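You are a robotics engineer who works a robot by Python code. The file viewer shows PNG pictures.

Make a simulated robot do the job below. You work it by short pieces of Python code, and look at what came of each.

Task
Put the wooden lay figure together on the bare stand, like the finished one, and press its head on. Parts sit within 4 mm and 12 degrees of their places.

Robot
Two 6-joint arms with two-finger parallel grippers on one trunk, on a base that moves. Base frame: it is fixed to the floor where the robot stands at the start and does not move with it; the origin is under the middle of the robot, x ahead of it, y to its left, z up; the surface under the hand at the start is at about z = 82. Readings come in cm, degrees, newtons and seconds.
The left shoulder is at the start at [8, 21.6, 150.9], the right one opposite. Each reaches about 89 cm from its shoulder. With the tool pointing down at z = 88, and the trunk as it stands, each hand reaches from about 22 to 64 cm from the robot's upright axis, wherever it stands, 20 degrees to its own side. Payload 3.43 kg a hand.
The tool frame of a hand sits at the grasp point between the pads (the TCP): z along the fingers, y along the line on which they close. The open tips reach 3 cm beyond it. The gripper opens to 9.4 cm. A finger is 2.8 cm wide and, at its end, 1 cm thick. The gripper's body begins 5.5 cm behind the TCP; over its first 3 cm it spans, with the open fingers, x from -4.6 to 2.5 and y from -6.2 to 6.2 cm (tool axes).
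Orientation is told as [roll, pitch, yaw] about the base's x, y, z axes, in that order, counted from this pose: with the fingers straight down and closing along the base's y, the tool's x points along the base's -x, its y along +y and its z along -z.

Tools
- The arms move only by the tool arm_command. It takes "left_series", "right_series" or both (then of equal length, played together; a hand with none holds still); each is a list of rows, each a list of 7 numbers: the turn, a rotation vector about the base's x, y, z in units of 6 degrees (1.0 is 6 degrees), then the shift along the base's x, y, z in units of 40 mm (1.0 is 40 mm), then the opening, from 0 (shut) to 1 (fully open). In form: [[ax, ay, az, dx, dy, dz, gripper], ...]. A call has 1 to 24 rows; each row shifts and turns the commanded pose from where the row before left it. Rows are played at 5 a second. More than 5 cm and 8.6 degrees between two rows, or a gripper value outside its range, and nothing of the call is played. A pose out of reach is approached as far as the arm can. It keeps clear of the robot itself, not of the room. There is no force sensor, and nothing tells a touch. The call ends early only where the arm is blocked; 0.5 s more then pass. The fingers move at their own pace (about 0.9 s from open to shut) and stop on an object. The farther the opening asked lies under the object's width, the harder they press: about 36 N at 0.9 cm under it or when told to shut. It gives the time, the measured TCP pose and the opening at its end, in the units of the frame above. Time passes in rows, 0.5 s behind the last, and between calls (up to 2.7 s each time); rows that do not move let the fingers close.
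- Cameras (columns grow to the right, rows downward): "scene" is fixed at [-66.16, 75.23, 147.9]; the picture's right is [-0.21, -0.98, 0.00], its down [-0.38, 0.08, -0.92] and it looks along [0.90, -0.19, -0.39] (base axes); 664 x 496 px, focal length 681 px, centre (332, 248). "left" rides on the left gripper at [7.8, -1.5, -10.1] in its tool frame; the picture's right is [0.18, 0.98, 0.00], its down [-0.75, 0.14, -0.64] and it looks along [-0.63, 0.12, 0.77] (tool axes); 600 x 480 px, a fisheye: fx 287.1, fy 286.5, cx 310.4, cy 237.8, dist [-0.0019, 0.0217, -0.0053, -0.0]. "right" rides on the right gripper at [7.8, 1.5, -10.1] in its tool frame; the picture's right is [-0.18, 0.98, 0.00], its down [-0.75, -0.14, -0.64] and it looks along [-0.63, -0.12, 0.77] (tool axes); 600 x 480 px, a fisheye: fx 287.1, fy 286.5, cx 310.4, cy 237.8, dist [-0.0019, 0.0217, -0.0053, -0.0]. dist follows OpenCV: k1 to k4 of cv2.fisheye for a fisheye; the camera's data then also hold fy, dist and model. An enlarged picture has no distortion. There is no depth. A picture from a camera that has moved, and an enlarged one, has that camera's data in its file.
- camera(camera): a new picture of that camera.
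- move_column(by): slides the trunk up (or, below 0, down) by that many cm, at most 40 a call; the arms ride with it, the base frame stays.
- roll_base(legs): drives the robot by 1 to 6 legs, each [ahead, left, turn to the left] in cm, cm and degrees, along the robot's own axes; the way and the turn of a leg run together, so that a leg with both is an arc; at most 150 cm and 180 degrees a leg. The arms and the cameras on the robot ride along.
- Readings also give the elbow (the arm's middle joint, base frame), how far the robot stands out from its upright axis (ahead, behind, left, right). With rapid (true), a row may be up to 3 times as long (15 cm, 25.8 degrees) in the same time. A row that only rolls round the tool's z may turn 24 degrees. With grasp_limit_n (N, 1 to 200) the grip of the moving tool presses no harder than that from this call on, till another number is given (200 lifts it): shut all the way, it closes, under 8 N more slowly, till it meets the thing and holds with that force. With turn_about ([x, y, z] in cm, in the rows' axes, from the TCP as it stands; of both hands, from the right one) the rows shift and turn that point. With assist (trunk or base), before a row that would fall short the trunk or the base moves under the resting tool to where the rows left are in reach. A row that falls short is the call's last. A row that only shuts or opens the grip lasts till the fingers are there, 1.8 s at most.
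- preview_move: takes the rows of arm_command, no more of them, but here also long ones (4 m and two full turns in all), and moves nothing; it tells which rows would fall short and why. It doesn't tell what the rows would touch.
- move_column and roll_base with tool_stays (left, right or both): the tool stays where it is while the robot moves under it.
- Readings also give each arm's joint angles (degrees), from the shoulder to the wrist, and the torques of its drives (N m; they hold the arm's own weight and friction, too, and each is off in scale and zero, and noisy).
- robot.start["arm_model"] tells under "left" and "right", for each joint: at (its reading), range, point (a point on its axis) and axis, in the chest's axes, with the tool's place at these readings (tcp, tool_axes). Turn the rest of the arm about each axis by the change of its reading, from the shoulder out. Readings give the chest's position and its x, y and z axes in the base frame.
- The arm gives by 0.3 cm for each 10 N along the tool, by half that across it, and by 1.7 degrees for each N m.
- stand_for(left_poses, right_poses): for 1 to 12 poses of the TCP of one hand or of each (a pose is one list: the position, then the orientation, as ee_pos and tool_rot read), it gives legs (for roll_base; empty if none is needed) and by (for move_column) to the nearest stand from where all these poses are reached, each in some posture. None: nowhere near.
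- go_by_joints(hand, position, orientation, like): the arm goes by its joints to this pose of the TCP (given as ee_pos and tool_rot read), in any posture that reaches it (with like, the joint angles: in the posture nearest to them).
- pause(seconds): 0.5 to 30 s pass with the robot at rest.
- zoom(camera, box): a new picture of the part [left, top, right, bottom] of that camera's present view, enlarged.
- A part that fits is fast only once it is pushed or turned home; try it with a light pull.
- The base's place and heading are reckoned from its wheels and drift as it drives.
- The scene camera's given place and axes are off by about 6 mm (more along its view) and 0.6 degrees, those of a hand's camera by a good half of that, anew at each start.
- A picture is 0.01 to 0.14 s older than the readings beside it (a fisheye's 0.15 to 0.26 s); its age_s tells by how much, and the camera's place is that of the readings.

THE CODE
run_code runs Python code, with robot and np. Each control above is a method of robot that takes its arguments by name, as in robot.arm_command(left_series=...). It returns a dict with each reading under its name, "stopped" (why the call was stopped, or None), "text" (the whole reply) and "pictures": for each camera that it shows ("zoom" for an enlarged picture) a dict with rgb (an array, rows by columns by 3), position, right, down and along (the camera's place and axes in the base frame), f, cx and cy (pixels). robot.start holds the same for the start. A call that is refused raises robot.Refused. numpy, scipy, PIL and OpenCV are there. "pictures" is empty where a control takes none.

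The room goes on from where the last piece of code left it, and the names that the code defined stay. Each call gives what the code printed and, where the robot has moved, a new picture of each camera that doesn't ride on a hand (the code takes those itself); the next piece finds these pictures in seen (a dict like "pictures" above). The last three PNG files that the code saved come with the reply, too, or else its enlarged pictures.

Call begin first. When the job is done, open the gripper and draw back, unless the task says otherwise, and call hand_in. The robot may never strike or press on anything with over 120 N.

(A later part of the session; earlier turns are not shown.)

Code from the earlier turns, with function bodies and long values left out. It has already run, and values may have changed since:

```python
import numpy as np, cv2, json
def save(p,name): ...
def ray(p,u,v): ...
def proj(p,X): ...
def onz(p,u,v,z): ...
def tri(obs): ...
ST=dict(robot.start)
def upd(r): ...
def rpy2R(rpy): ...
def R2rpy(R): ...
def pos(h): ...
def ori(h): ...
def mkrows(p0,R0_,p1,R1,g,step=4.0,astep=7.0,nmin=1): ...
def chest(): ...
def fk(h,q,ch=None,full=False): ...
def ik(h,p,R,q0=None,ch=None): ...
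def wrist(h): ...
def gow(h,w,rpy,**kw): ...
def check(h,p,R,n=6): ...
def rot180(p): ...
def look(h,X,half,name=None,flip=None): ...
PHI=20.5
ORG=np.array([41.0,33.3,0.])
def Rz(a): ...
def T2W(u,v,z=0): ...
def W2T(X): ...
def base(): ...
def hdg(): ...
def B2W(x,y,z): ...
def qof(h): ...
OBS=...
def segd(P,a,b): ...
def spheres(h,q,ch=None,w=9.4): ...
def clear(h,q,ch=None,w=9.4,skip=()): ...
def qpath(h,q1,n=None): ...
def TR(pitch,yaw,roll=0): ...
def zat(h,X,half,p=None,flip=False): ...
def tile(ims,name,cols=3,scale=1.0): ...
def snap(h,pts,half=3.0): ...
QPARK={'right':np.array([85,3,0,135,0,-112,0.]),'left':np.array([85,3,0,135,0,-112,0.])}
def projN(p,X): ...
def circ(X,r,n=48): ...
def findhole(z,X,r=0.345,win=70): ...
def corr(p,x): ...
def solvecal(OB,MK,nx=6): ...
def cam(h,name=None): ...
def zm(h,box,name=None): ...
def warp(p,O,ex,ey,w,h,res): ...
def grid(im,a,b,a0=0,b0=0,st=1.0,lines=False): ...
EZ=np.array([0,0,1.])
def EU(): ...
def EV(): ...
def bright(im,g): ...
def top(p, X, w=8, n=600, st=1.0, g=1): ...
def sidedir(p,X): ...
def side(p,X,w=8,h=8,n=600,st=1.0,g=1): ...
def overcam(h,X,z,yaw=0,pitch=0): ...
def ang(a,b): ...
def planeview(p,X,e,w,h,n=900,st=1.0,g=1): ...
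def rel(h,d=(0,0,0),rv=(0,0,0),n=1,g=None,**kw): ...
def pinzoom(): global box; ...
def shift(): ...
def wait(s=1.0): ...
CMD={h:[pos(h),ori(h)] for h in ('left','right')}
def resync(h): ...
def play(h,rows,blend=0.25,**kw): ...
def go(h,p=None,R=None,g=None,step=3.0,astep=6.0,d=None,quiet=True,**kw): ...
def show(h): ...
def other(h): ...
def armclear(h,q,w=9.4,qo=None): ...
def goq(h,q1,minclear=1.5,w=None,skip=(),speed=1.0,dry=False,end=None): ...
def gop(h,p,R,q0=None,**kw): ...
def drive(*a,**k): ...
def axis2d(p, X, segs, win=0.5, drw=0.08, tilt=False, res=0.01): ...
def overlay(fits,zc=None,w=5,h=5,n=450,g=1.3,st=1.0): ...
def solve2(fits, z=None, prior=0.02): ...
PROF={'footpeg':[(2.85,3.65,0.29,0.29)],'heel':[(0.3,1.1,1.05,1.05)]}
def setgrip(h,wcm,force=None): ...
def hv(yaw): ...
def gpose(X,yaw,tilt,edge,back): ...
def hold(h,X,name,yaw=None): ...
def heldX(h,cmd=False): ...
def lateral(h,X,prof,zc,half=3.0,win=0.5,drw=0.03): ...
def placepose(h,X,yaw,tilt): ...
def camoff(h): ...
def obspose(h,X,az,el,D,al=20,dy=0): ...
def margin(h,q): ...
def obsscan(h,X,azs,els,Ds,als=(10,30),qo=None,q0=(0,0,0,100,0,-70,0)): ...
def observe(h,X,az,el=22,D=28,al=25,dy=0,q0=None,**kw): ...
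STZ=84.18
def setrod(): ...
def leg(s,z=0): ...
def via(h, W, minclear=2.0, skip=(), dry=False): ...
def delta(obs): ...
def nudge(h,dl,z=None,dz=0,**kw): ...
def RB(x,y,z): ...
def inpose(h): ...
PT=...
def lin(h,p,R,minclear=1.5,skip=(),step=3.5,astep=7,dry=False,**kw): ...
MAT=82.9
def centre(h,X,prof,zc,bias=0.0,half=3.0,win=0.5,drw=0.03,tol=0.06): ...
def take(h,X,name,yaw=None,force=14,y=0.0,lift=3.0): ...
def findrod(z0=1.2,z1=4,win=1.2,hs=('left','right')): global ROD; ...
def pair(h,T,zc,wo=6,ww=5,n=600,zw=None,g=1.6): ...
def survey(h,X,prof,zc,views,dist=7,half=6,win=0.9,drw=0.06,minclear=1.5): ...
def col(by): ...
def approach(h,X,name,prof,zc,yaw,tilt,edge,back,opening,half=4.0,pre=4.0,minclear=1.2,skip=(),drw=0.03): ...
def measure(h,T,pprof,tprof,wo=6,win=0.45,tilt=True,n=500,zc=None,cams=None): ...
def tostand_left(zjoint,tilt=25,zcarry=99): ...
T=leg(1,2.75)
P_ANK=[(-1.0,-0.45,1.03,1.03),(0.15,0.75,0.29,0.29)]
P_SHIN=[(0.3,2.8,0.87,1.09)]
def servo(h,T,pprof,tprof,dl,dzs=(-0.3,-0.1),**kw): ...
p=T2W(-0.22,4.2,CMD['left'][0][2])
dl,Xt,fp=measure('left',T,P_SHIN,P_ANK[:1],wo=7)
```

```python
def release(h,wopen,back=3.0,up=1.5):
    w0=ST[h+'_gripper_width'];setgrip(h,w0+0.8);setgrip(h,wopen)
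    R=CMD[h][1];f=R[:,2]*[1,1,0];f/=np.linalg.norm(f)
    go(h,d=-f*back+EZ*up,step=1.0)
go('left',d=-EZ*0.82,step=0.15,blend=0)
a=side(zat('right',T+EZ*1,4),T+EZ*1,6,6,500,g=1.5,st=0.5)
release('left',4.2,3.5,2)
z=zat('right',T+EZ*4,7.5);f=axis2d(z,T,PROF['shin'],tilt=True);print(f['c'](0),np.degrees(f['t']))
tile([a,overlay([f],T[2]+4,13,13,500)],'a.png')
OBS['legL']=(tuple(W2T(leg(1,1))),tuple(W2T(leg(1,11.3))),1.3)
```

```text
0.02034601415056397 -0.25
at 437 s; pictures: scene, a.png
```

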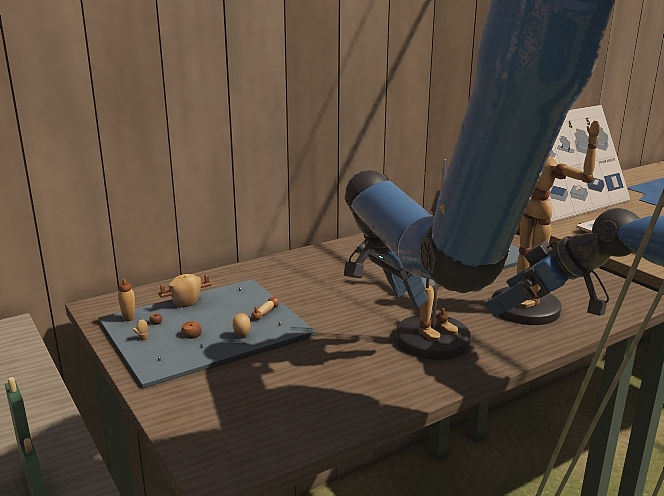

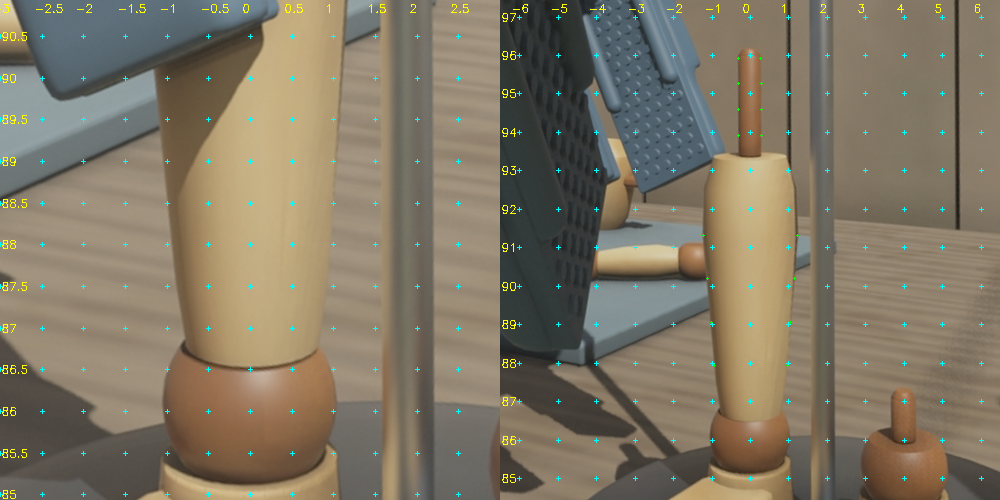

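```python
def tomat1(u=-40,v=14,zc=137):
    lin('left',T2W(-4,22,106),TR(30,-45))
    lin('right',*inpose('right'))
    lin('left',T2W(-2,28,111),TR(30,-10))
    drive(u,v);col(zc-chest()[0][2])
tomat1()
P_KNEE=[(0.55,1.05,1.1,1.1)]
def holeview(h,X,r=0.33,half=2.5):
    z=zat(h,X,half);uv,s,rr=findhole(z,X,r,win=110);Y=onz(z,uv[0],uv[1],X[2]);print('hole',W2T(Y),round(s,2),round(rr,3));return Y,z,uv
setgrip('left',5)
Xk=T2W(32.0,43.3,MAT)
R=TR(12,5);lin('left',Xk+EZ*2-R[:,2]*8,R)
Y,z,uv=holeview('left',Xk+EZ*1.64);Xk=Y-EZ*1.64
Xk,f=approach('left',Xk,'knee1',P_KNEE,0.8,5,30,0.52,-0.7,4.0,half=3,drw=0.06)
tile([overlay([f],MAT+1,6,6,500)],'a.png');show('left')
```

```text
drive [[11.6, 8.1, 0.0]] (7.9, 'rod/finger')
base at [-40.13  14.36 150.63] 20.731062212488034
chest z 137.07
hole [31.98 43.71 84.54] 0.66 0.321
y -0.052 s 0.09 dr 0.03
z error -0.05
left T [31.28 43.6  86.37] rpy [0.2, -29.8, 5.1] w 4.01 j [7.0, 32.2, 0.0, 56.8, 1.1, -59.3, -2.5]
at 458 s; pictures: scene, a.png
```

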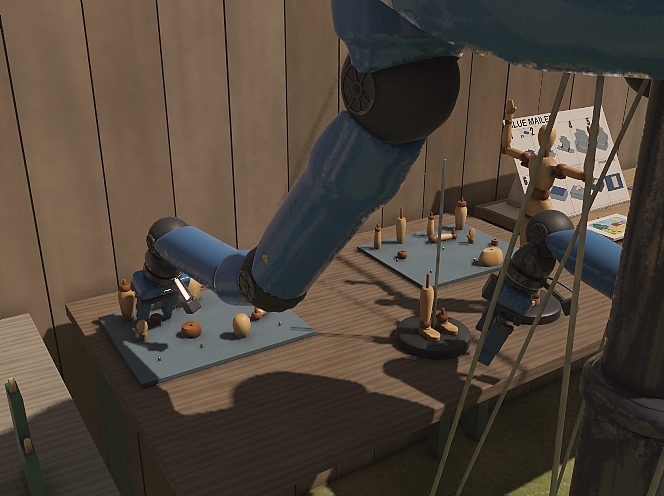

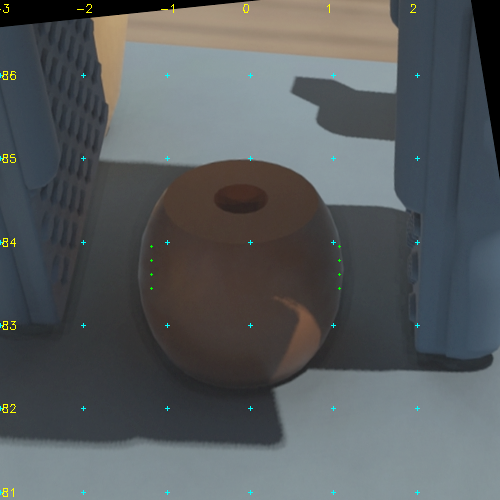

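```python
P_KNEE=[(0.45,0.8,1.16,1.2),(0.8,1.15,1.2,1.16)]
take('left',Xk,'knee1',force=12,lift=4)
a=side(zat('left',heldX('left')+EZ*0.8,3),heldX('left')+EZ*0.8,5,5,400,g=1.4)
tostand_left(96,tilt=30,zcarry=103)
tile([a]+findrod(13.5,16),'b.png')
```

```text
width 2.28
width 2.28 off [ 1.16 -0.05  3.31]
Traceback (most recent call last):
  File "code82", line 5, in <module>
    tostand_left(96,tilt=30,zcarry=103)
    ~~~~~~~~~~~~^^^^^^^^^^^^^^^^^^^^^^^
  File "code76", line 13, in tostand_left
    lin('left',pos('left')*[1,1,0]+EZ*max(pos('left')[2],100),CMD['left'][1])
    ~~~^^^^^^^^^^^^^^^^^^^^^^^^^^^^^^^^^^^^^^^^^^^^^^^^^^^^^^^^^^^^^^^^^^^^^^
  File "code65", line 14, in lin
    if c[0]<minclear: raise RuntimeError('too close %s'%(c,))
                      ^^^^^^^^^^^^^^^^^^^^^^^^^^^^^^^^^^^^^^^
RuntimeError: too close (1.4, 'thigh1/finger')
at 465 s; pictures: scene, 897_zoom.png
```

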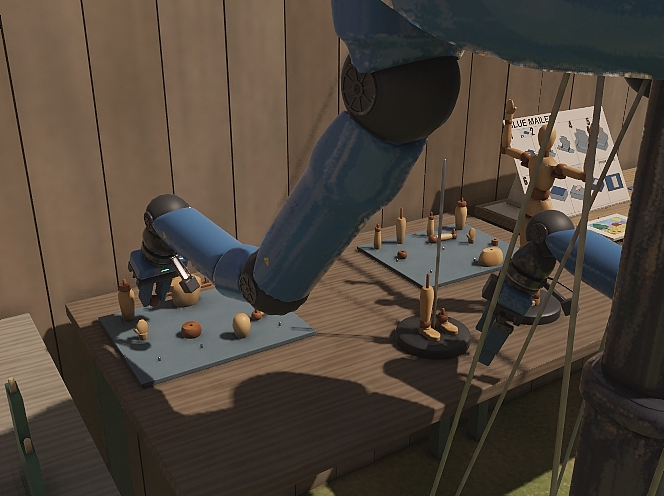

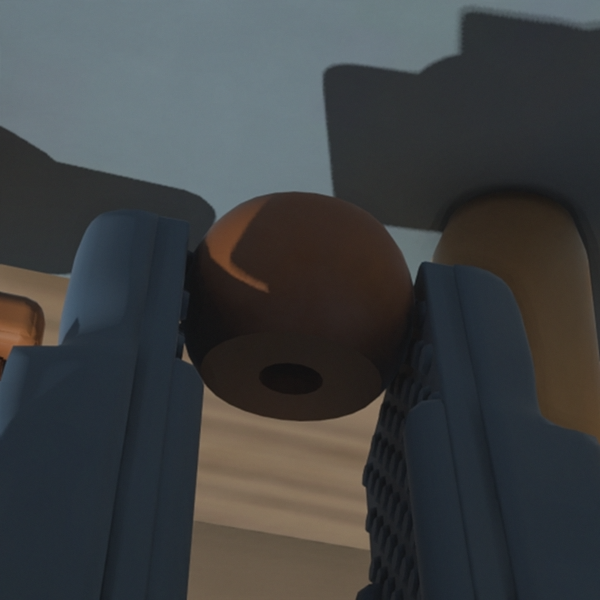

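```python
lin('left',pos('left')+EZ*10-EU()*4,CMD['left'][1],minclear=1.0)
tostand_left(96,tilt=30,zcarry=103)
tile(findrod(13.5,16),'b.png')
T=leg(1,9.38)
lin('left',*placepose('left',T+EZ*5+EV()*0.8,-90,30),minclear=1.0)
go('left',*placepose('left',T+EZ*3.5,-90,30),step=1)
o,w=pair('left',T,3.2,6,6,n=600)
```

```text
chest z 150.62
drive [[-11.6, -8.2, 0.0]] (8.1, 'rod/finger')
base at [-51.56   6.29 150.49] 20.959761359778504
rod [-0.5   1.11 84.18] [0.15, -0.41] [0.25, 0.2]
held [-0.52  3.23 97.01] T [-0.5   3.22 93.56] read-cmd [-0.02  0.01 -0.04]
at 483 s; pictures: scene, b.png, a.png
```

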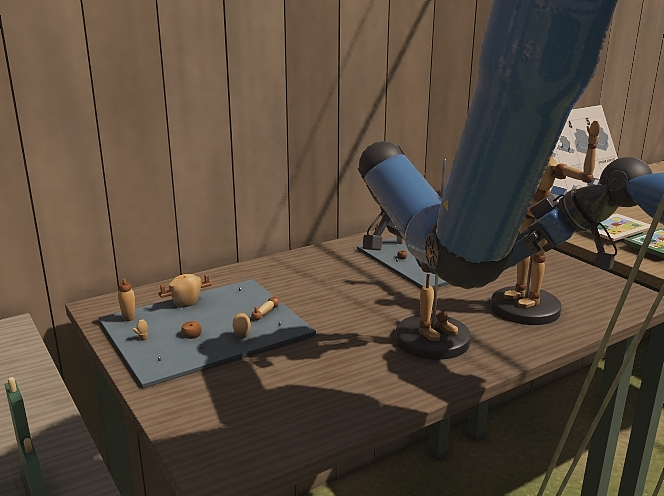

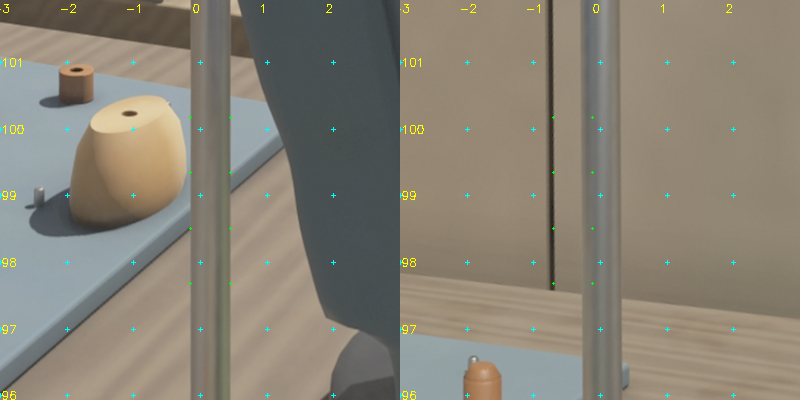

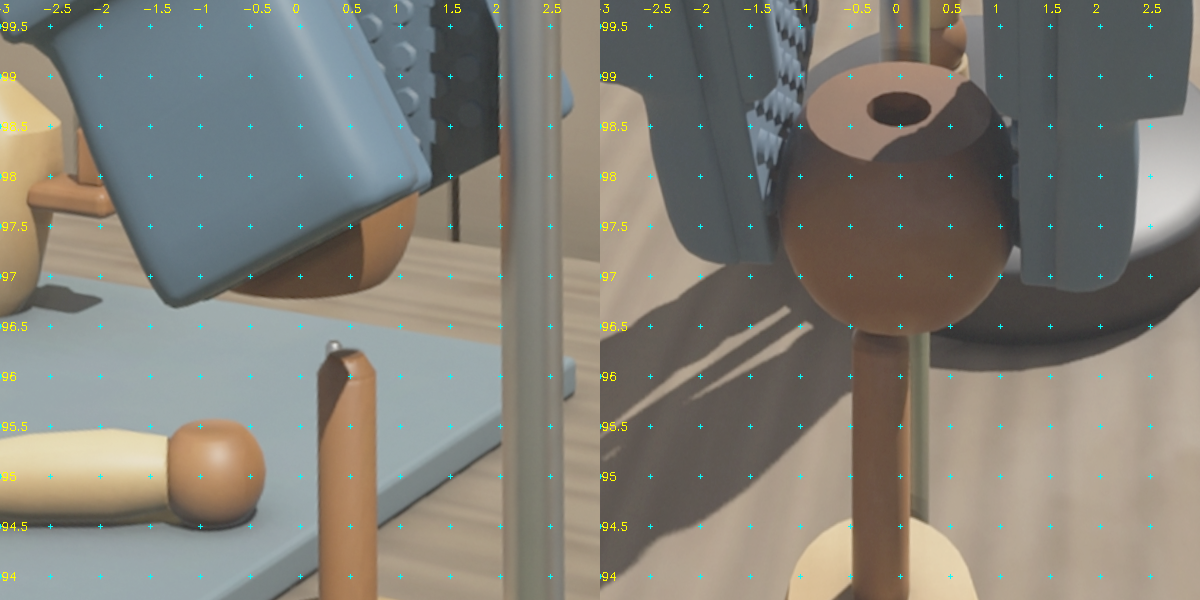

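```python
dT=delta([(o,T,0.47),(w,T,-0.19)]);T=T+dT;ROD=T2W(-0.2,0.8,STZ)+0;ROD=np.array([*(T-EV()*2.11)[:2],STZ]);setrod();print(W2T(ROD))
dl=delta([(o,T,-0.51),(w,T,0.18)]);print(Rz(-PHI)@dl);e1=pos('left')-dl
nudge('left',dl,dz=-0.25)
o,w=pair('left',T,3.2,5,5,n=600)
```

```text
[-0.27  0.7  84.18]
[-0.24  0.45  0.  ]
held [-0.38  2.82 96.74] T [-0.27  2.81 93.56] read-cmd [-0.1   0.05 -0.06]
at 484 s; pictures: scene, a.png
```

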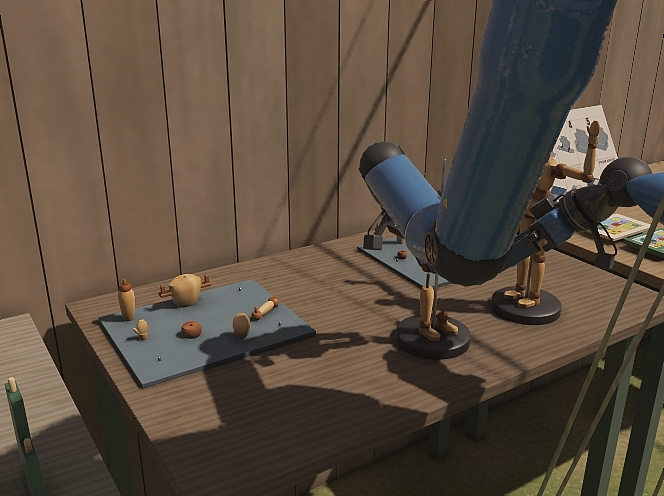

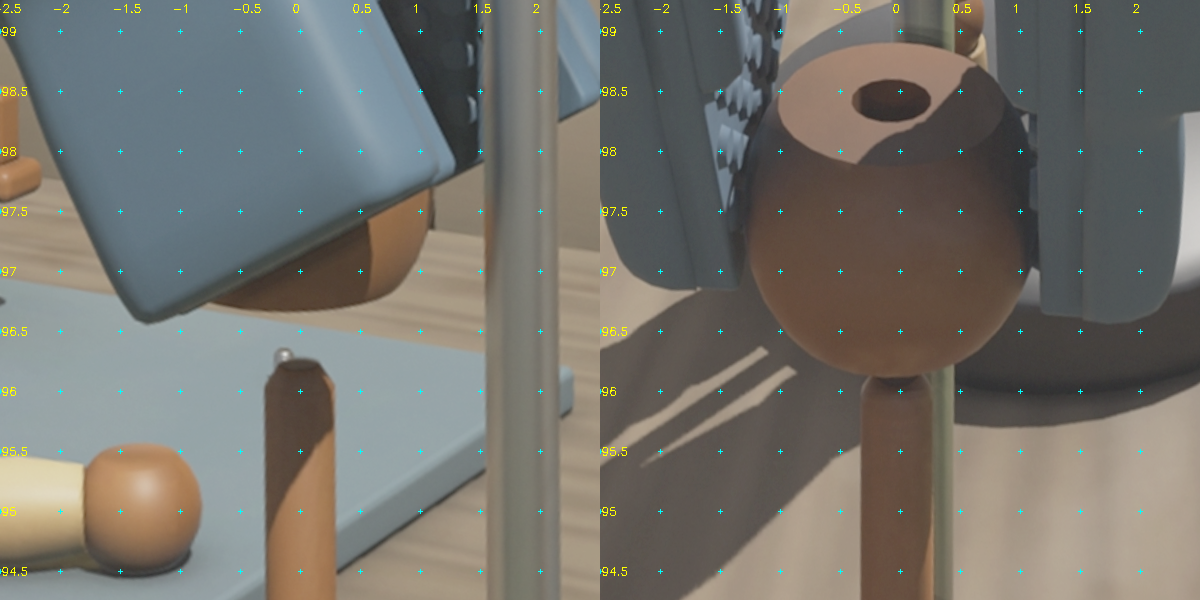

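```python
dl=delta([(o,T,-0.08),(w,T,-0.04)]);print(Rz(-PHI)@dl);e2=pos('left')-dl;print(W2T(e1),W2T(e2))
p=(e1+2*e2)/3;p[2]=CMD['left'][0][2]-0.4;go('left',p,blend=0)
go('left',d=-EZ*0.9,step=0.15,blend=0)
o,w=pair('left',T,2.5,5,5,n=500)
```

```text
[0.03 0.11 0.  ]
[ -0.29   3.43 100.46] [ -0.42   3.37 100.19]
held [-0.48  2.84 95.51] T [-0.27  2.81 93.56] read-cmd [-0.1   0.1   0.01]
at 487 s; pictures: scene, a.png
```

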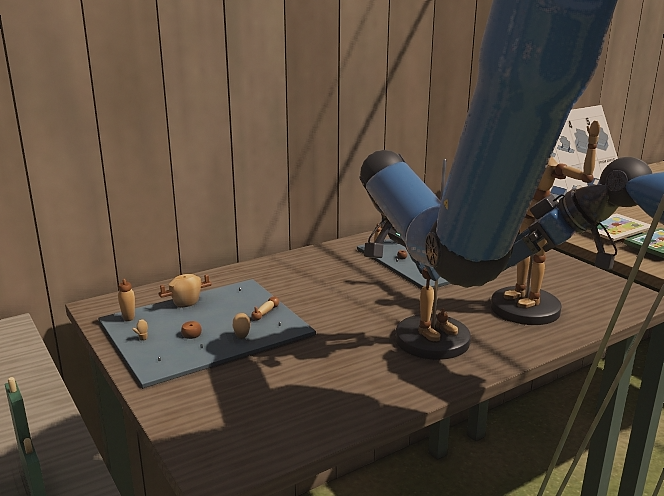

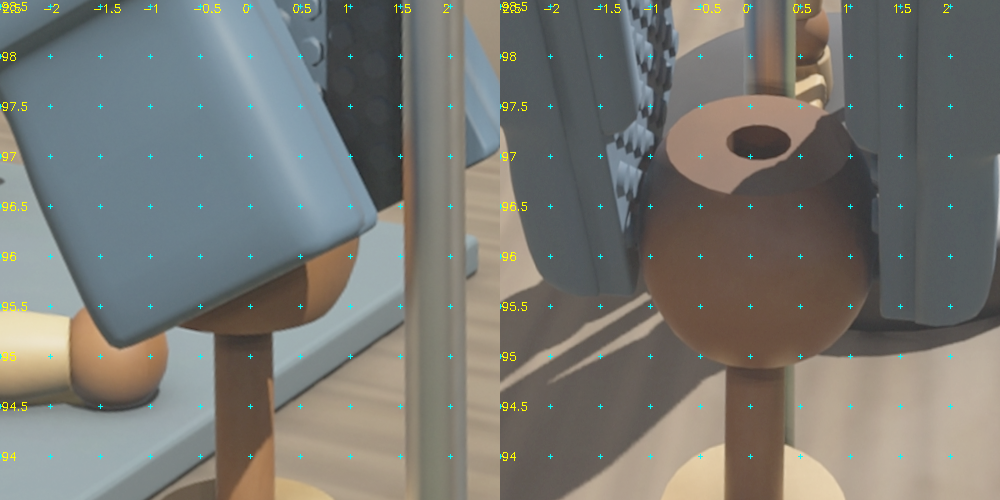

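```python
go('left',d=-EZ*2.0,step=0.25,blend=0)
release('left',4.0,3.5,2.5)
a=side(zat('right',T+EZ*1,3.5),T+EZ*1,6,6,500,g=1.5,st=0.5)
tomat1(-39,19)
PROF['thigh']=[(0.8,4.2,1.14,1.5),(6.7,7.2,1.16,1.16)]
setgrip('left',7)
Xt=T2W(36.2,47.6,MAT)
Xt,fs=survey('left',Xt,PROF['thigh'],7.5,[(30,25),(-25,25)],dist=9)
tile([a]+[overlay([f],MAT+4.5,8,11,500) for f in fs],'a.png')
```

```text
drive [[13.0, 12.9, 0.0]] (5.7, 'rod/finger')
base at [-38.88  19.21 150.57] 20.645902996321983
chest z 137.11
[35.97 47.37 82.9 ] [(0.05, 0.06, 0.21), (0.29, 0.05, 0.22)]
at 513 s; pictures: scene, a.png
```

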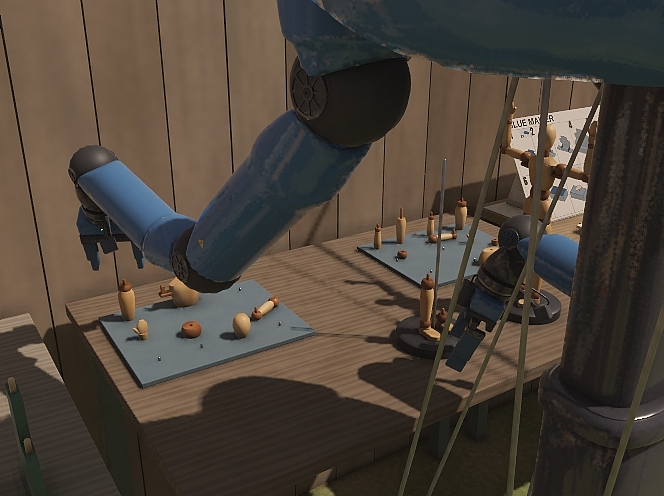

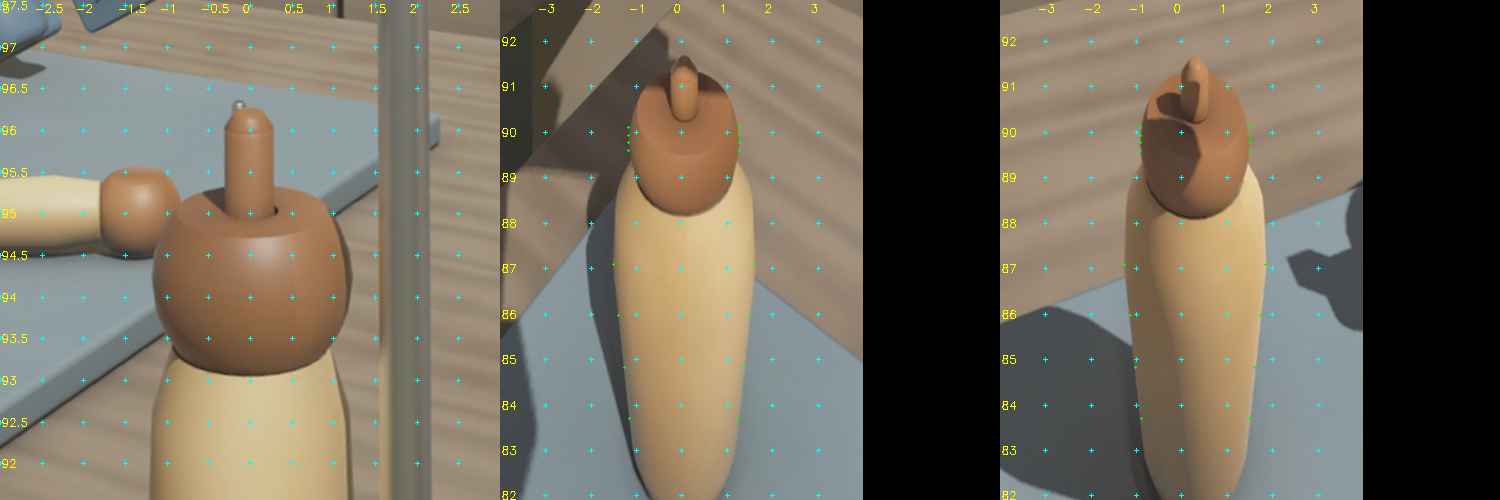

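```python
P_THIGH=[(0.4,2.8,1.13,1.39)]
Xt,f=approach('left',Xt,'thigh1',[(0.8,3.4,1.18,1.46)],2.5,3,25,3.9,0.3,5.2,drw=0.05)
a=overlay([f],MAT+4,9,9,400)
take('left',Xt,'thigh1',force=14,lift=3)
lin('left',pos('left')+EZ*8-EU()*2,CMD['left'][1],minclear=1.0)
tostand_left(97,tilt=25,zcarry=108)
tile([a]+findrod(13.5,16,win=0.7),'b.png')
```

```text
y -0.043 s 0.25 dr -0.03
z error -0.16
width 2.98
width 2.98 off [ 1.2  -0.11  6.5 ]
chest z 150.69
drive [[-12.9, -13.0, 0.0]] (5.8, 'rod/finger')
base at [-51.73   6.37 150.65] 20.671390391088153
rod [-0.55  1.05 84.18] [0.1, -0.44] [0.23, 0.16]
at 541 s; pictures: scene, b.png
```

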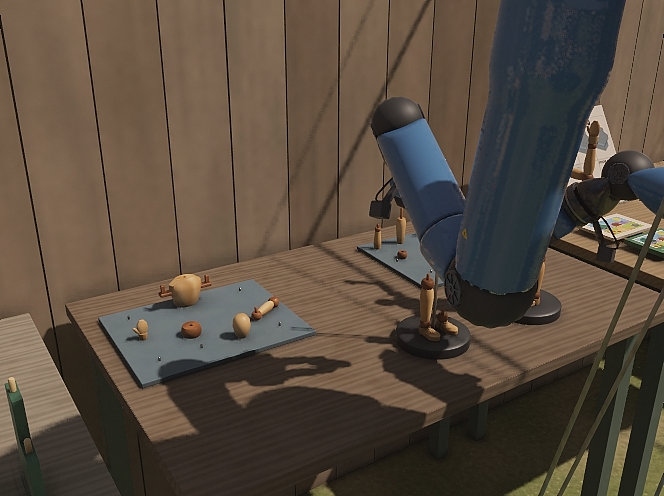

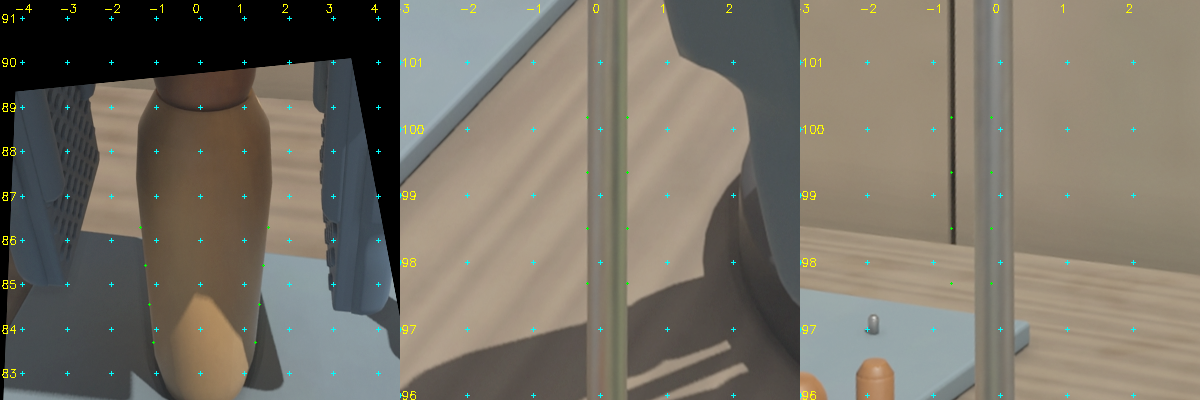

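```python
ROD=T2W(-0.3,0.75,STZ)
b=findrod(10.8,13.2,win=0.6)
assert abs(W2T(ROD)[1]-0.75)<0.25
T=leg(1,11.0)
P_KN=[(-1.15,-0.5,1.18,1.18),(0.15,0.8,0.29,0.29)]
lin('left',*placepose('left',T+EZ*3.5+EV()*1.0,-90,25),minclear=1.0)
go('left',*placepose('left',T+EZ*1.9+EV()*0.1,-90,25),step=1)
dl,Xt,fp=measure('left',T,P_THIGH,P_KN,wo=7)
```

```text
rod [-0.39  0.73 84.18] [0.09, -0.02] [0.19, 0.2]
right part 0.20 (s 0.22 dr -0.01 tilt -0.2) peg 0.04 (s 0.32)
left part 0.03 (s 0.28 dr -0.01 tilt -0.2) peg -0.11 (s 0.25)
delta uv [-0.12 -0.26] read-cmd [-0.02 -0.09 -0.17] gap 1.67
at 544 s; pictures: scene, a.png
```

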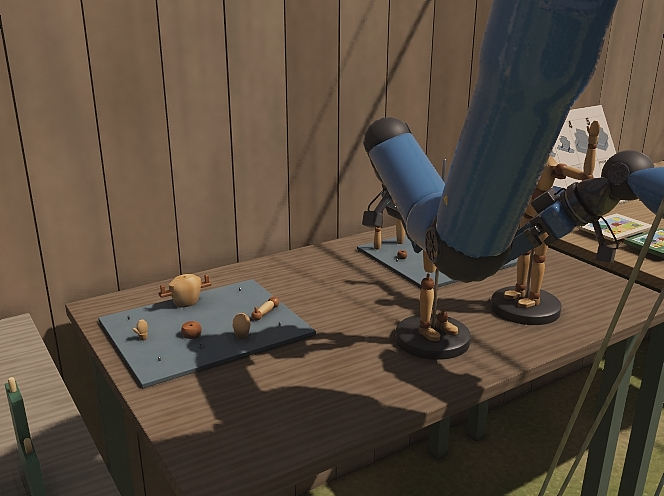

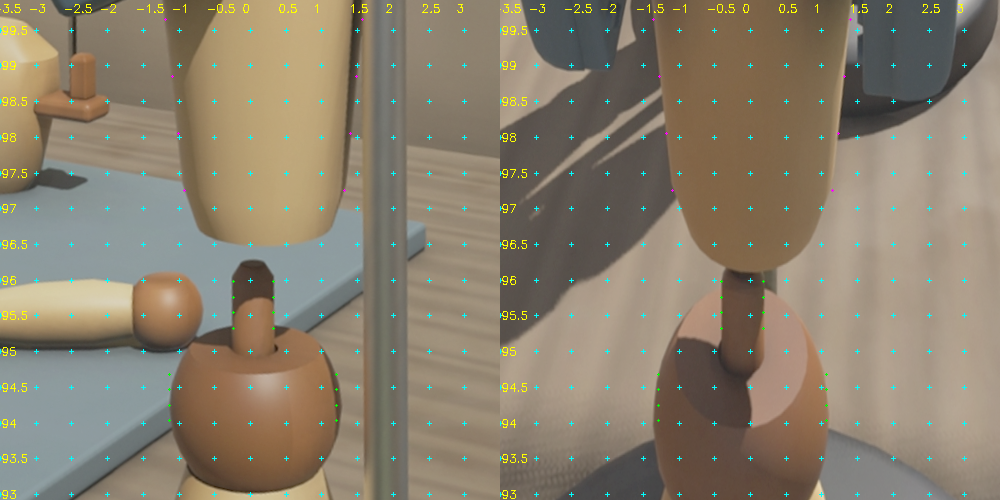

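```python
def servo(h,T,pprof,tprof,dl,dzs=(-0.25,-0.1),**kw):
    est=[pos(h)-dl];W=[0.5]
    for dz in dzs:
        p=np.average(est,0,W);p[2]=CMD[h][0][2]+dz;go(h,p,step=0.5,blend=0)
        dl,Xt,fp=measure(h,T,pprof,tprof,**kw);est.append(pos(h)-dl);W.append(1)
    print('ideal',np.round([W2T(e)[:2] for e in est],2).tolist())
    p=np.average(est,0,W);p[2]=CMD[h][0][2];return p,Xt,np.ptp(np.array(est)[1:,:2],axis=0).max()
p,Xt,spread=servo('left',T,P_THIGH,P_KN,dl,wo=7)
assert spread<0.25
go('left',p,blend=0)
go('left',d=-EZ*0.95,step=0.15,blend=0)
dl,Xt,fp=measure('left',T,P_THIGH,P_KN[:1],wo=7)
```

```text
right part 0.08 (s 0.23 dr -0.02 tilt -0.2) peg 0.02 (s 0.31)
left part 0.01 (s 0.28 dr -0.01 tilt 0.2) peg -0.03 (s 0.23)
delta uv [-0.03 -0.09] read-cmd [-0.19 -0.14 -0.12] gap 1.47
right part 0.03 (s 0.22 dr -0.02 tilt -0.2) peg 0.03 (s 0.31)
left part 0.13 (s 0.16 dr -0.04 tilt -1.0) peg -0.06 (s 0.28)
delta uv [-0.18 -0.1 ] read-cmd [-0.26 -0.06 -0.11] gap 1.38
ideal [[-0.3, 4.73], [-0.46, 4.67], [-0.49, 4.73]]
right part -0.07 (s 0.29 dr 0.00 tilt 0.0) peg -0.01 (s 0.28)
left part 0.07 (s 0.27 dr 0.00 tilt 0.0) peg 0.00 (s 0.23)
delta uv [-0.08  0.02] read-cmd [-0.01 -0.01  0.03] gap 0.57
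at 549 s; pictures: scene, a.png
```

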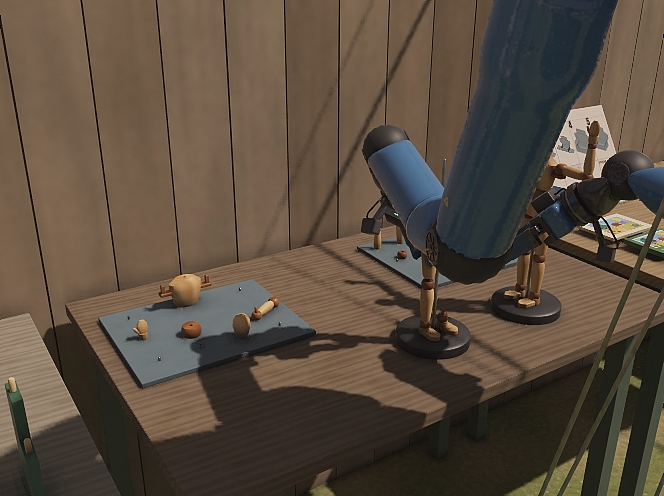

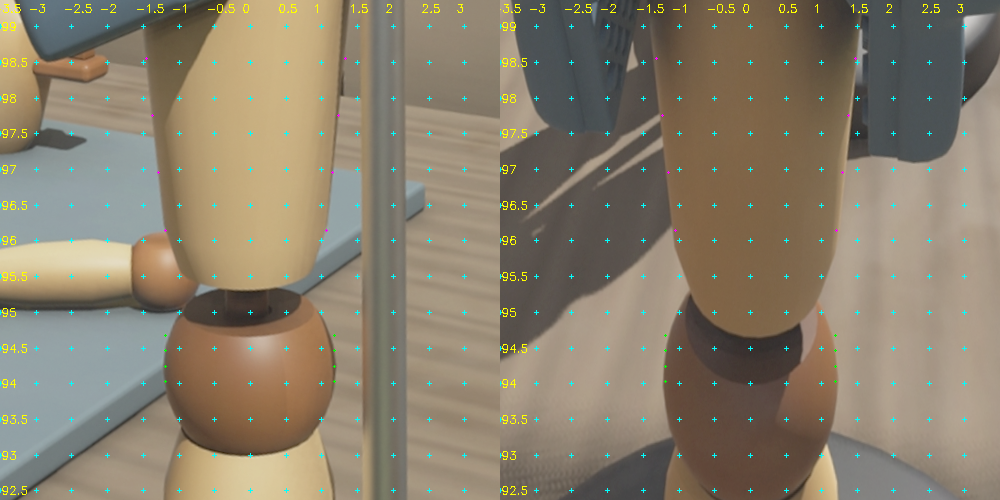

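```python
go('left',d=-EZ*0.58,step=0.15,blend=0)
release('left',4.8,4,2)
z=zat('right',T+EZ*2,9);f=axis2d(z,T,P_THIGH+[(6.7,7.2,1.16,1.16)],tilt=True);print(f['c'](0),np.degrees(f['t']))
tile([overlay([f],T[2]+2,16,16,700)],'a.png')
OBS['legL']=(tuple(W2T(leg(1,1))),tuple(W2T(leg(1,18.4))),1.6)
def chs(u,v,z,th=0): return (T2W(u,v,z),Rz(PHI+th))
def evalpose(h,p,R,ch,q0=(0,30,0,70,0,-80,0),skip=(),w=4.5):
    q,e=ik(h,p,R,q0,ch);return (None if e>0.05 else (np.round(q).astype(int).tolist(),clear(h,q,ch,w=w,skip=skip)))
for st in [(-38,16,128),(-38,20,128),(-38,24,128),(-38,20,134),(-38,20,122)]:
    print(st)
    for n,yw,tl,ed,bk in (('shin2',-25,25,4,0.3),('knee2',-15,30,0.52,-0.7),('fa1',0,40,3,0.3)):
        X=T2W(PT[n][0],PT[n][1],MAT);p,R=gpose(X,yw,tl,ed,bk)
        print('  ',n,evalpose('right',p,R,chs(*st),skip=(n,'table')),evalpose('right',p+EZ*7-EU()*2,R,chs(*st),skip=(n,'table')))
```

```text
-0.009128053201118229 -0.25
(-38, 16, 128)
   shin2 ([13, 51, 0, 46, -5, -73, 13], (2.5, 'figtr1/upper')) ([13, 48, 0, 64, -5, -87, 11], (2.4, 'figtr1/elbow'))
   knee2 ([9, 29, 0, 79, -3, -78, 5], (4.7, 'rod/elbow')) ([10, 29, 0, 91, -3, -91, 4], (4.8, 'figtr1/elbow'))
   fa1 ([10, 35, 0, 67, 7, -63, -11], (3.4, 'shin2/body')) ([10, 34, 0, 81, 7, -76, -9], (4.2, 'shin2/finger'))
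(-38, 20, 128)
   shin2 ([16, 54, 0, 40, -4, -69, 10], (3.2, 'fa1/finger')) ([17, 50, 0, 59, -4, -85, 8], (4.0, 'rod/upper'))
   knee2 ([14, 30, 0, 77, -1, -77, 1], (2.9, 'rod/elbow')) ([14, 30, 0, 89, 0, -90, 1], (3.2, 'rod/elbow'))
   fa1 ([14, 37, 0, 64, 10, -62, -15], (2.9, 'rod/elbow')) ([14, 36, 0, 79, 9, -76, -13], (3.1, 'rod/elbow'))
(-38, 24, 128)
   shin2 ([19, 59, 0, 31, -3, -64, 6], (1.4, 'rod/upper')) ([20, 53, 0, 54, -2, -82, 5], (1.9, 'rod/upper'))
   knee2 ([18, 32, 0, 73, 1, -76, -3], (1.2, 'rod/elbow')) ([19, 32, 0, 86, 2, -89, -3], (1.5, 'rod/elbow'))
   fa1 ([18, 39, 0, 60, 13, -61, -20], (1.0, 'rod/elbow')) ([18, 38, 0, 76, 12, -75, -17], (1.3, 'rod/elbow'))
(-38, 20, 134)
   shin2 ([16, 62, 0, 12, -5, -50, 11], (3.2, 'fa1/finger')) ([17, 48, 0, 53, -4, -76, 9], (3.9, 'rod/upper'))
   knee2 ([14, 29, 0, 67, -1, -67, 1], (2.9, 'rod/elbow')) ([14, 27, 0, 83, 0, -81, 1], (3.2, 'rod/elbow'))
   fa1 ([14, 37, 0, 53, 11, -51, -18], (2.9, 'rod/elbow')) ([14, 33, 0, 72, 10, -67, -15], (3.2, 'rod/elbow'))
(-38, 20, 122)
   shin2 ([16, 54, 0, 50, -4, -79, 9], (3.2, 'fa1/finger')) ([17, 54, 0, 63, -4, -93, 7], (3.8, 'rod/upper'))
   knee2 ([14, 33, 0, 83, -1, -86, 1], (2.9, 'footR/elbow')) ([14, 35, 0, 94, 0, -98, 1], (3.2, 'rod/elbow'))
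   fa1 ([14, 39, 0, 72, 9, -72, -13], (2.8, 'rod/upper')) ([14, 40, 0, 83, 9, -84, -12], (2.9, 'rod/upper'))
at 555 s; pictures: scene, a.png
```

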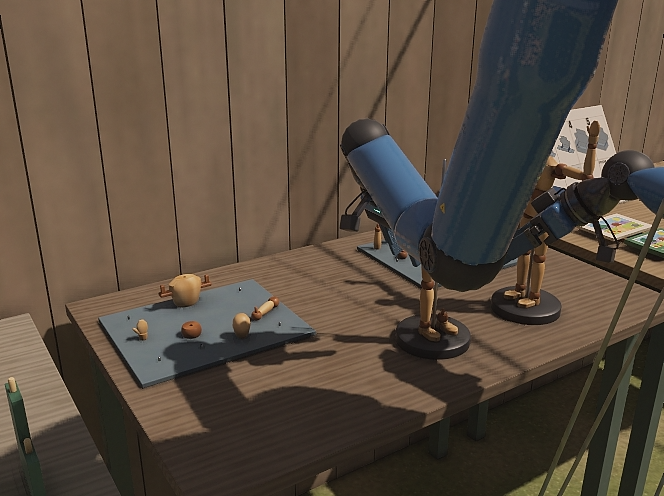

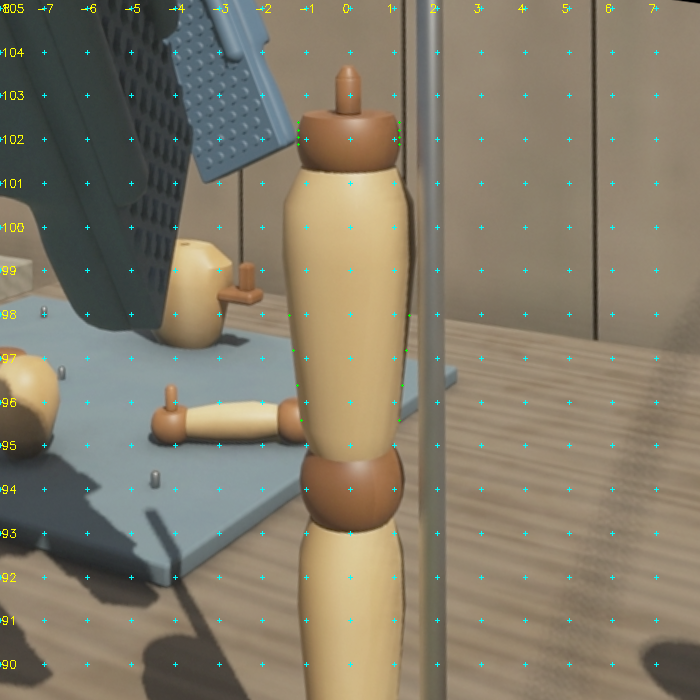

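```python
for st in [(-38,-28,124),(-38,-33,124),(-38,-28,118)]:
    print(st)
    for n,yw,tl,ed,bk in (('knee2',40,30,0.52,-0.7),('knee2',55,35,0.52,-0.7),('fa1',30,48,3,0.3),('fa1',45,48,3,0.3),('thigh2',5,25,3.9,0.3),('fa2',0,40,3,0.3)):
        X=T2W(PT[n][0],PT[n][1],MAT);p,R=gpose(X,yw,tl,ed,bk);sk=(n,'table','shin2')+(('knee2',) if n!='knee2' else ())
        print('  ',n,yw,evalpose('right',p,R,chs(*st),skip=sk),evalpose('right',p+EZ*7-EU()*2,R,chs(*st),skip=sk))
```

```text
(-38, -28, 124)
   knee2 40 ([-25, 43, 0, 60, 7, -75, -15], (2.2, 'figleg1/elbow')) ([-26, 43, 0, 74, 7, -88, -12], (1.5, 'figtr1/elbow'))
   knee2 55 ([-22, 42, 0, 60, 19, -73, -34], (3.6, 'pelvis/cam')) ([-23, 42, 0, 74, 18, -86, -29], (4.0, 'figtr1/elbow'))
   fa1 30 ([-25, 46, 0, 50, 5, -48, -6], (2.4, 'figleg1/elbow')) ([-26, 44, 0, 67, 3, -63, -4], (1.8, 'figleg1/elbow'))
   fa1 45 ([-21, 49, 0, 44, 23, -50, -32], (5.0, 'figtr1/elbow')) ([-22, 46, 0, 62, 19, -64, -25], (4.6, 'figtr1/elbow'))
   thigh2 5 ([-6, 46, 0, 62, -1, -83, 1], (4.1, 'ua2/finger')) ([-6, 47, 0, 74, -1, -96, 1], (7.9, 'fa2/finger'))
   fa2 0 ([-18, 39, 0, 67, -12, -68, 19], (0.5, 'ua2/finger')) ([-19, 39, 0, 80, -12, -81, 16], (5.9, 'thigh2/finger'))
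(-38, -33, 124)
   knee2 40 ([-30, 49, 0, 50, 6, -69, -11], (3.7, 'figtr1/elbow')) ([-31, 47, 0, 65, 5, -83, -9], (1.5, 'figh2/fore'))
   knee2 55 ([-26, 47, 0, 51, 17, -68, -31], (3.6, 'pelvis/cam')) ([-27, 46, 0, 67, 16, -81, -26], (4.1, 'figarms/fore'))
   fa1 30 ([-29, 53, 0, 36, 1, -41, -1], (3.8, 'figtr1/elbow')) ([-30, 49, 0, 57, 0, -58, 0], (3.1, 'figtr1/elbow'))
   fa1 45 ([-25, 57, 0, 29, 22, -42, -31], (5.5, 'fa2/body')) ([-26, 51, 0, 54, 16, -59, -22], (5.7, 'figarms/fore'))
   thigh2 5 ([-11, 48, 0, 59, -3, -82, 6], (4.1, 'ua2/finger')) ([-11, 48, 0, 72, -3, -95, 5], (7.9, 'fa2/finger'))
   fa2 0 ([-23, 43, 0, 61, -16, -66, 24], (0.5, 'ua2/finger')) ([-23, 42, 0, 74, -15, -79, 21], (5.9, 'thigh2/finger'))
(-38, -28, 118)
   knee2 40 ([-25, 46, 0, 67, 7, -83, -14], (2.2, 'figleg1/elbow')) ([-26, 47, 0, 77, 7, -95, -11], (1.6, 'figleg1/elbow'))
   knee2 55 ([-22, 45, 0, 67, 18, -82, -31], (3.6, 'pelvis/cam')) ([-23, 46, 0, 78, 18, -93, -26], (4.0, 'figleg1/elbow'))
   fa1 30 ([-25, 47, 0, 59, 4, -58, -6], (2.4, 'figleg1/elbow')) ([-26, 48, 0, 71, 3, -71, -4], (1.9, 'figleg1/elbow'))
   fa1 45 ([-21, 50, 0, 54, 21, -60, -27], (5.2, 'figleg1/elbow')) ([-22, 49, 0, 67, 18, -72, -22], (4.8, 'figleg1/elbow'))
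   thigh2 5 ([-6, 49, 0, 67, -1, -91, 1], (4.1, 'ua2/finger')) ([-6, 52, 0, 76, -1, -103, 1], (7.9, 'fa2/finger'))
   fa2 0 ([-18, 42, 0, 73, -12, -77, 17], (0.5, 'ua2/finger')) ([-19, 44, 0, 83, -12, -89, 15], (5.9, 'thigh2/finger'))
at 555 s; pictures: none, as the robot has not moved
```

```python
OBS['poster']=((42,-62,83),(42,-62,112),6.0)
X=T2W(PT['shin2'][0],PT['shin2'][1],MAT);p,R=gpose(X,35,25,4.0,0.3)
for st in ((-38,-28,122),(-38,-25,122)): print(evalpose('right',p,R,chs(*st),skip=('shin2','table')),evalpose('right',p+EZ*7-EU()*2,R,chs(*st),skip=('shin2','table')))
QUP=np.array([0,15,0,120,0,-85,0.])
def tomat2(u=-38,v=-27,zc=122):
    lin('left',T2W(-12,24,108),TR(30,-30))
    lin('right',*inpose('right'))
    goq('left',[40,3,0,128,0,-105,0])
    drive(-62,W2T(chest()[0])[1]);drive(-62,v)
    goq('left',QPARK['left'])
    goq('right',[0,-10,0,125,0,-85,0]);goq('right',QUP)
    drive(u,v);col(zc-chest()[0][2])
tomat2()
show('left');show('right')
```

```text
([-18, 59, 0, 40, 7, -75, -17], (3.0, 'fa2/finger')) ([-19, 57, 0, 56, 7, -90, -15], (5.0, 'figarms/elbow'))
([-16, 57, 0, 45, 8, -78, -19], (3.0, 'fa2/finger')) ([-16, 56, 0, 60, 8, -92, -17], (4.6, 'figarms/elbow'))
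drive [[-10.1, 0.0, 0.0]] (10.9, 'figarms/body')
base at [-62.4    6.09 150.65] 20.694855209458808
drive [[0.1, -33.1, 0.0]] (16.0, 'figarms/body')
base at [-61.81 -26.64 150.65] 20.983212383551404
drive [[23.6, -0.2, 0.0]] (14.0, 'poster/finger')
base at [-39.19 -26.86 150.76] 20.97786265250653
Traceback (most recent call last):
  File "code92", line 14, in <module>
    tomat2()
    ~~~~~~^^
  File "code92", line 13, in tomat2
    drive(u,v);col(zc-chest()[0][2])
               ~~~^^^^^^^^^^^^^^^^^^
  File "code72", line 10, in col
    if worst[0]<1.5: raise RuntimeError('column move too close %s'%(worst,))
                     ^^^^^^^^^^^^^^^^^^^^^^^^^^^^^^^^^^^^^^^^^^^^^^^^^^^^^^^
RuntimeError: column move too close (-1.3, 'table/upper')
at 580 s; pictures: scene
```

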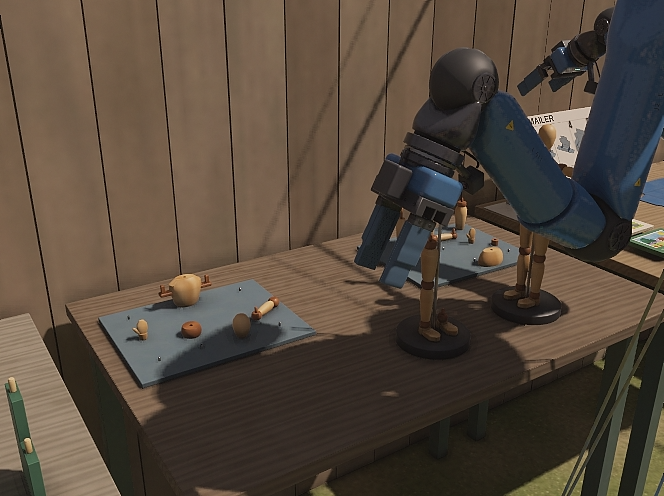

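```python
QUP2=np.array([-6,40,0,85,0,-90,0.])
goq('right',QUP2);show('right')
col(122-chest()[0][2]);show('right')
setgrip('right',7)
Xs=T2W(40.1,-23.3,MAT)
Xs,fs=survey('right',Xs,PROF['shin'],8,[(20,28),(65,35)],dist=9,win=1.2)
tile([overlay([f],MAT+5,8,12,500) for f in fs],'a.png')
```

```text
right T [ 34.84 -40.93 123.74] rpy [-0.1, -34.9, 6.6] w 9.41 j [-6.0, 40.1, 0.0, 84.8, 0.0, -90.1, -0.2]
chest z 122.26
right T [ 34.77 -41.07  95.09] rpy [-0.1, -34.9, 6.6] w 9.41 j [-5.9, 40.0, 0.0, 84.7, 0.0, -89.8, -0.2]
[ 39.41 -22.56  82.9 ] [(-0.9, -0.05, 0.05), (-0.97, -0.02, 0.09)]
at 593 s; pictures: scene, a.png
```

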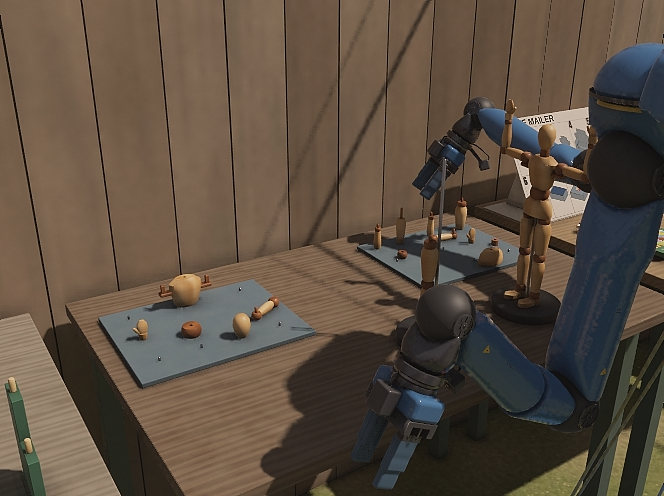

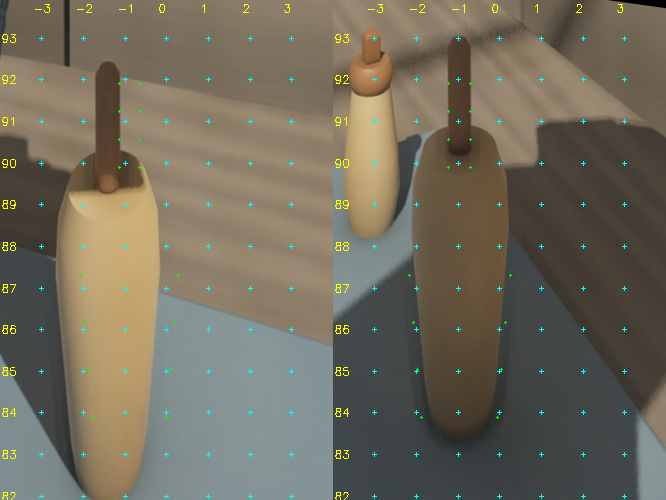

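```python
X0=fs[0]['X']
fs=[axis2d(f['p'],X0,PROF['shin'],win=2.0,drw=0.05) for f in fs];Xs=solve2(fs)
fs=[axis2d(f['p'],Xs,PROF['shin'],win=0.5,drw=0.05) for f in fs];Xs=solve2(fs);print(W2T(Xs),[(f['dc'],f['s']) for f in fs])
OBS['shin2']=(tuple(W2T(Xs)),tuple(W2T(Xs+EZ*8.4)),1.5)
Y,z,uv=holeview('right',T2W(32,-16.6,84.5),half=3)
ims=[overlay([f],MAT+5,8,12,500) for f in fs]
tile(ims,'a.png')
```

```text
[ 39.7  -21.95  82.9 ] [(4.440892098500626e-16, 0.26623515635916445), (-0.0499999999999996, 0.24282878618953185)]
hole [ 32.03 -16.5   84.5 ] 0.98 0.321
at 593 s; pictures: a.png
```

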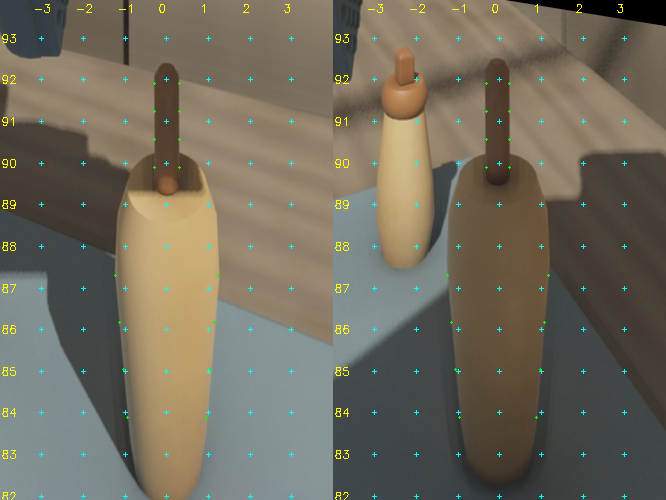

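```python
BUILT={'L':18.4,'R':3.0}
def setrod():
    t=W2T(ROD);OBS['rod']=((t[0],t[1],84),(t[0],t[1],117.3),0.35)
    OBS.pop('footL',None);OBS.pop('footR',None)
    for k,s in (('L',1),('R',-1)):
        OBS['leg'+k]=(tuple(W2T(leg(s,1))),tuple(W2T(leg(s,BUILT[k]))),1.55 if BUILT[k]>13 else 1.25)
        OBS['toe'+k]=(tuple(W2T(leg(s,0.3))),tuple(W2T(leg(s,0.3)-EU()*2.8)),1.2)
    for k,(a,b,r) in EXTRA.items(): OBS[k]=(tuple(t*[1,1,0]+a),tuple(t*[1,1,0]+b),r)
EXTRA={}
ORG=ORG+EV()*0.55;setrod();OBS['shin2']=(tuple(W2T(Xs)),tuple(W2T(Xs+EZ*8.4)),1.5)
Xs,f=approach('right',Xs,'shin2',[(0.8,3.6,0.92,1.16)],2.5,35,25,4.0,0.3,4.5)
a=overlay([f],MAT+4,9,9,450)
take('right',Xs,'shin2',force=14)
g=axis2d(zat('right',heldX('right')+EZ*2.5,4),heldX('right'),P_SHIN,tilt=True);print(g['dc'],np.degrees(g['t']))
tile([a,overlay([g],None,9,9,450)],'a.png')
```

```text
y -0.284 s 0.27 dr -0.02
y 0.049 s 0.28 dr -0.01
z error -0.2
width 2.34
width 2.34 off [1.18 0.13 6.6 ]
-0.009999999999999565 1.25
at 607 s; pictures: scene, a.png
```

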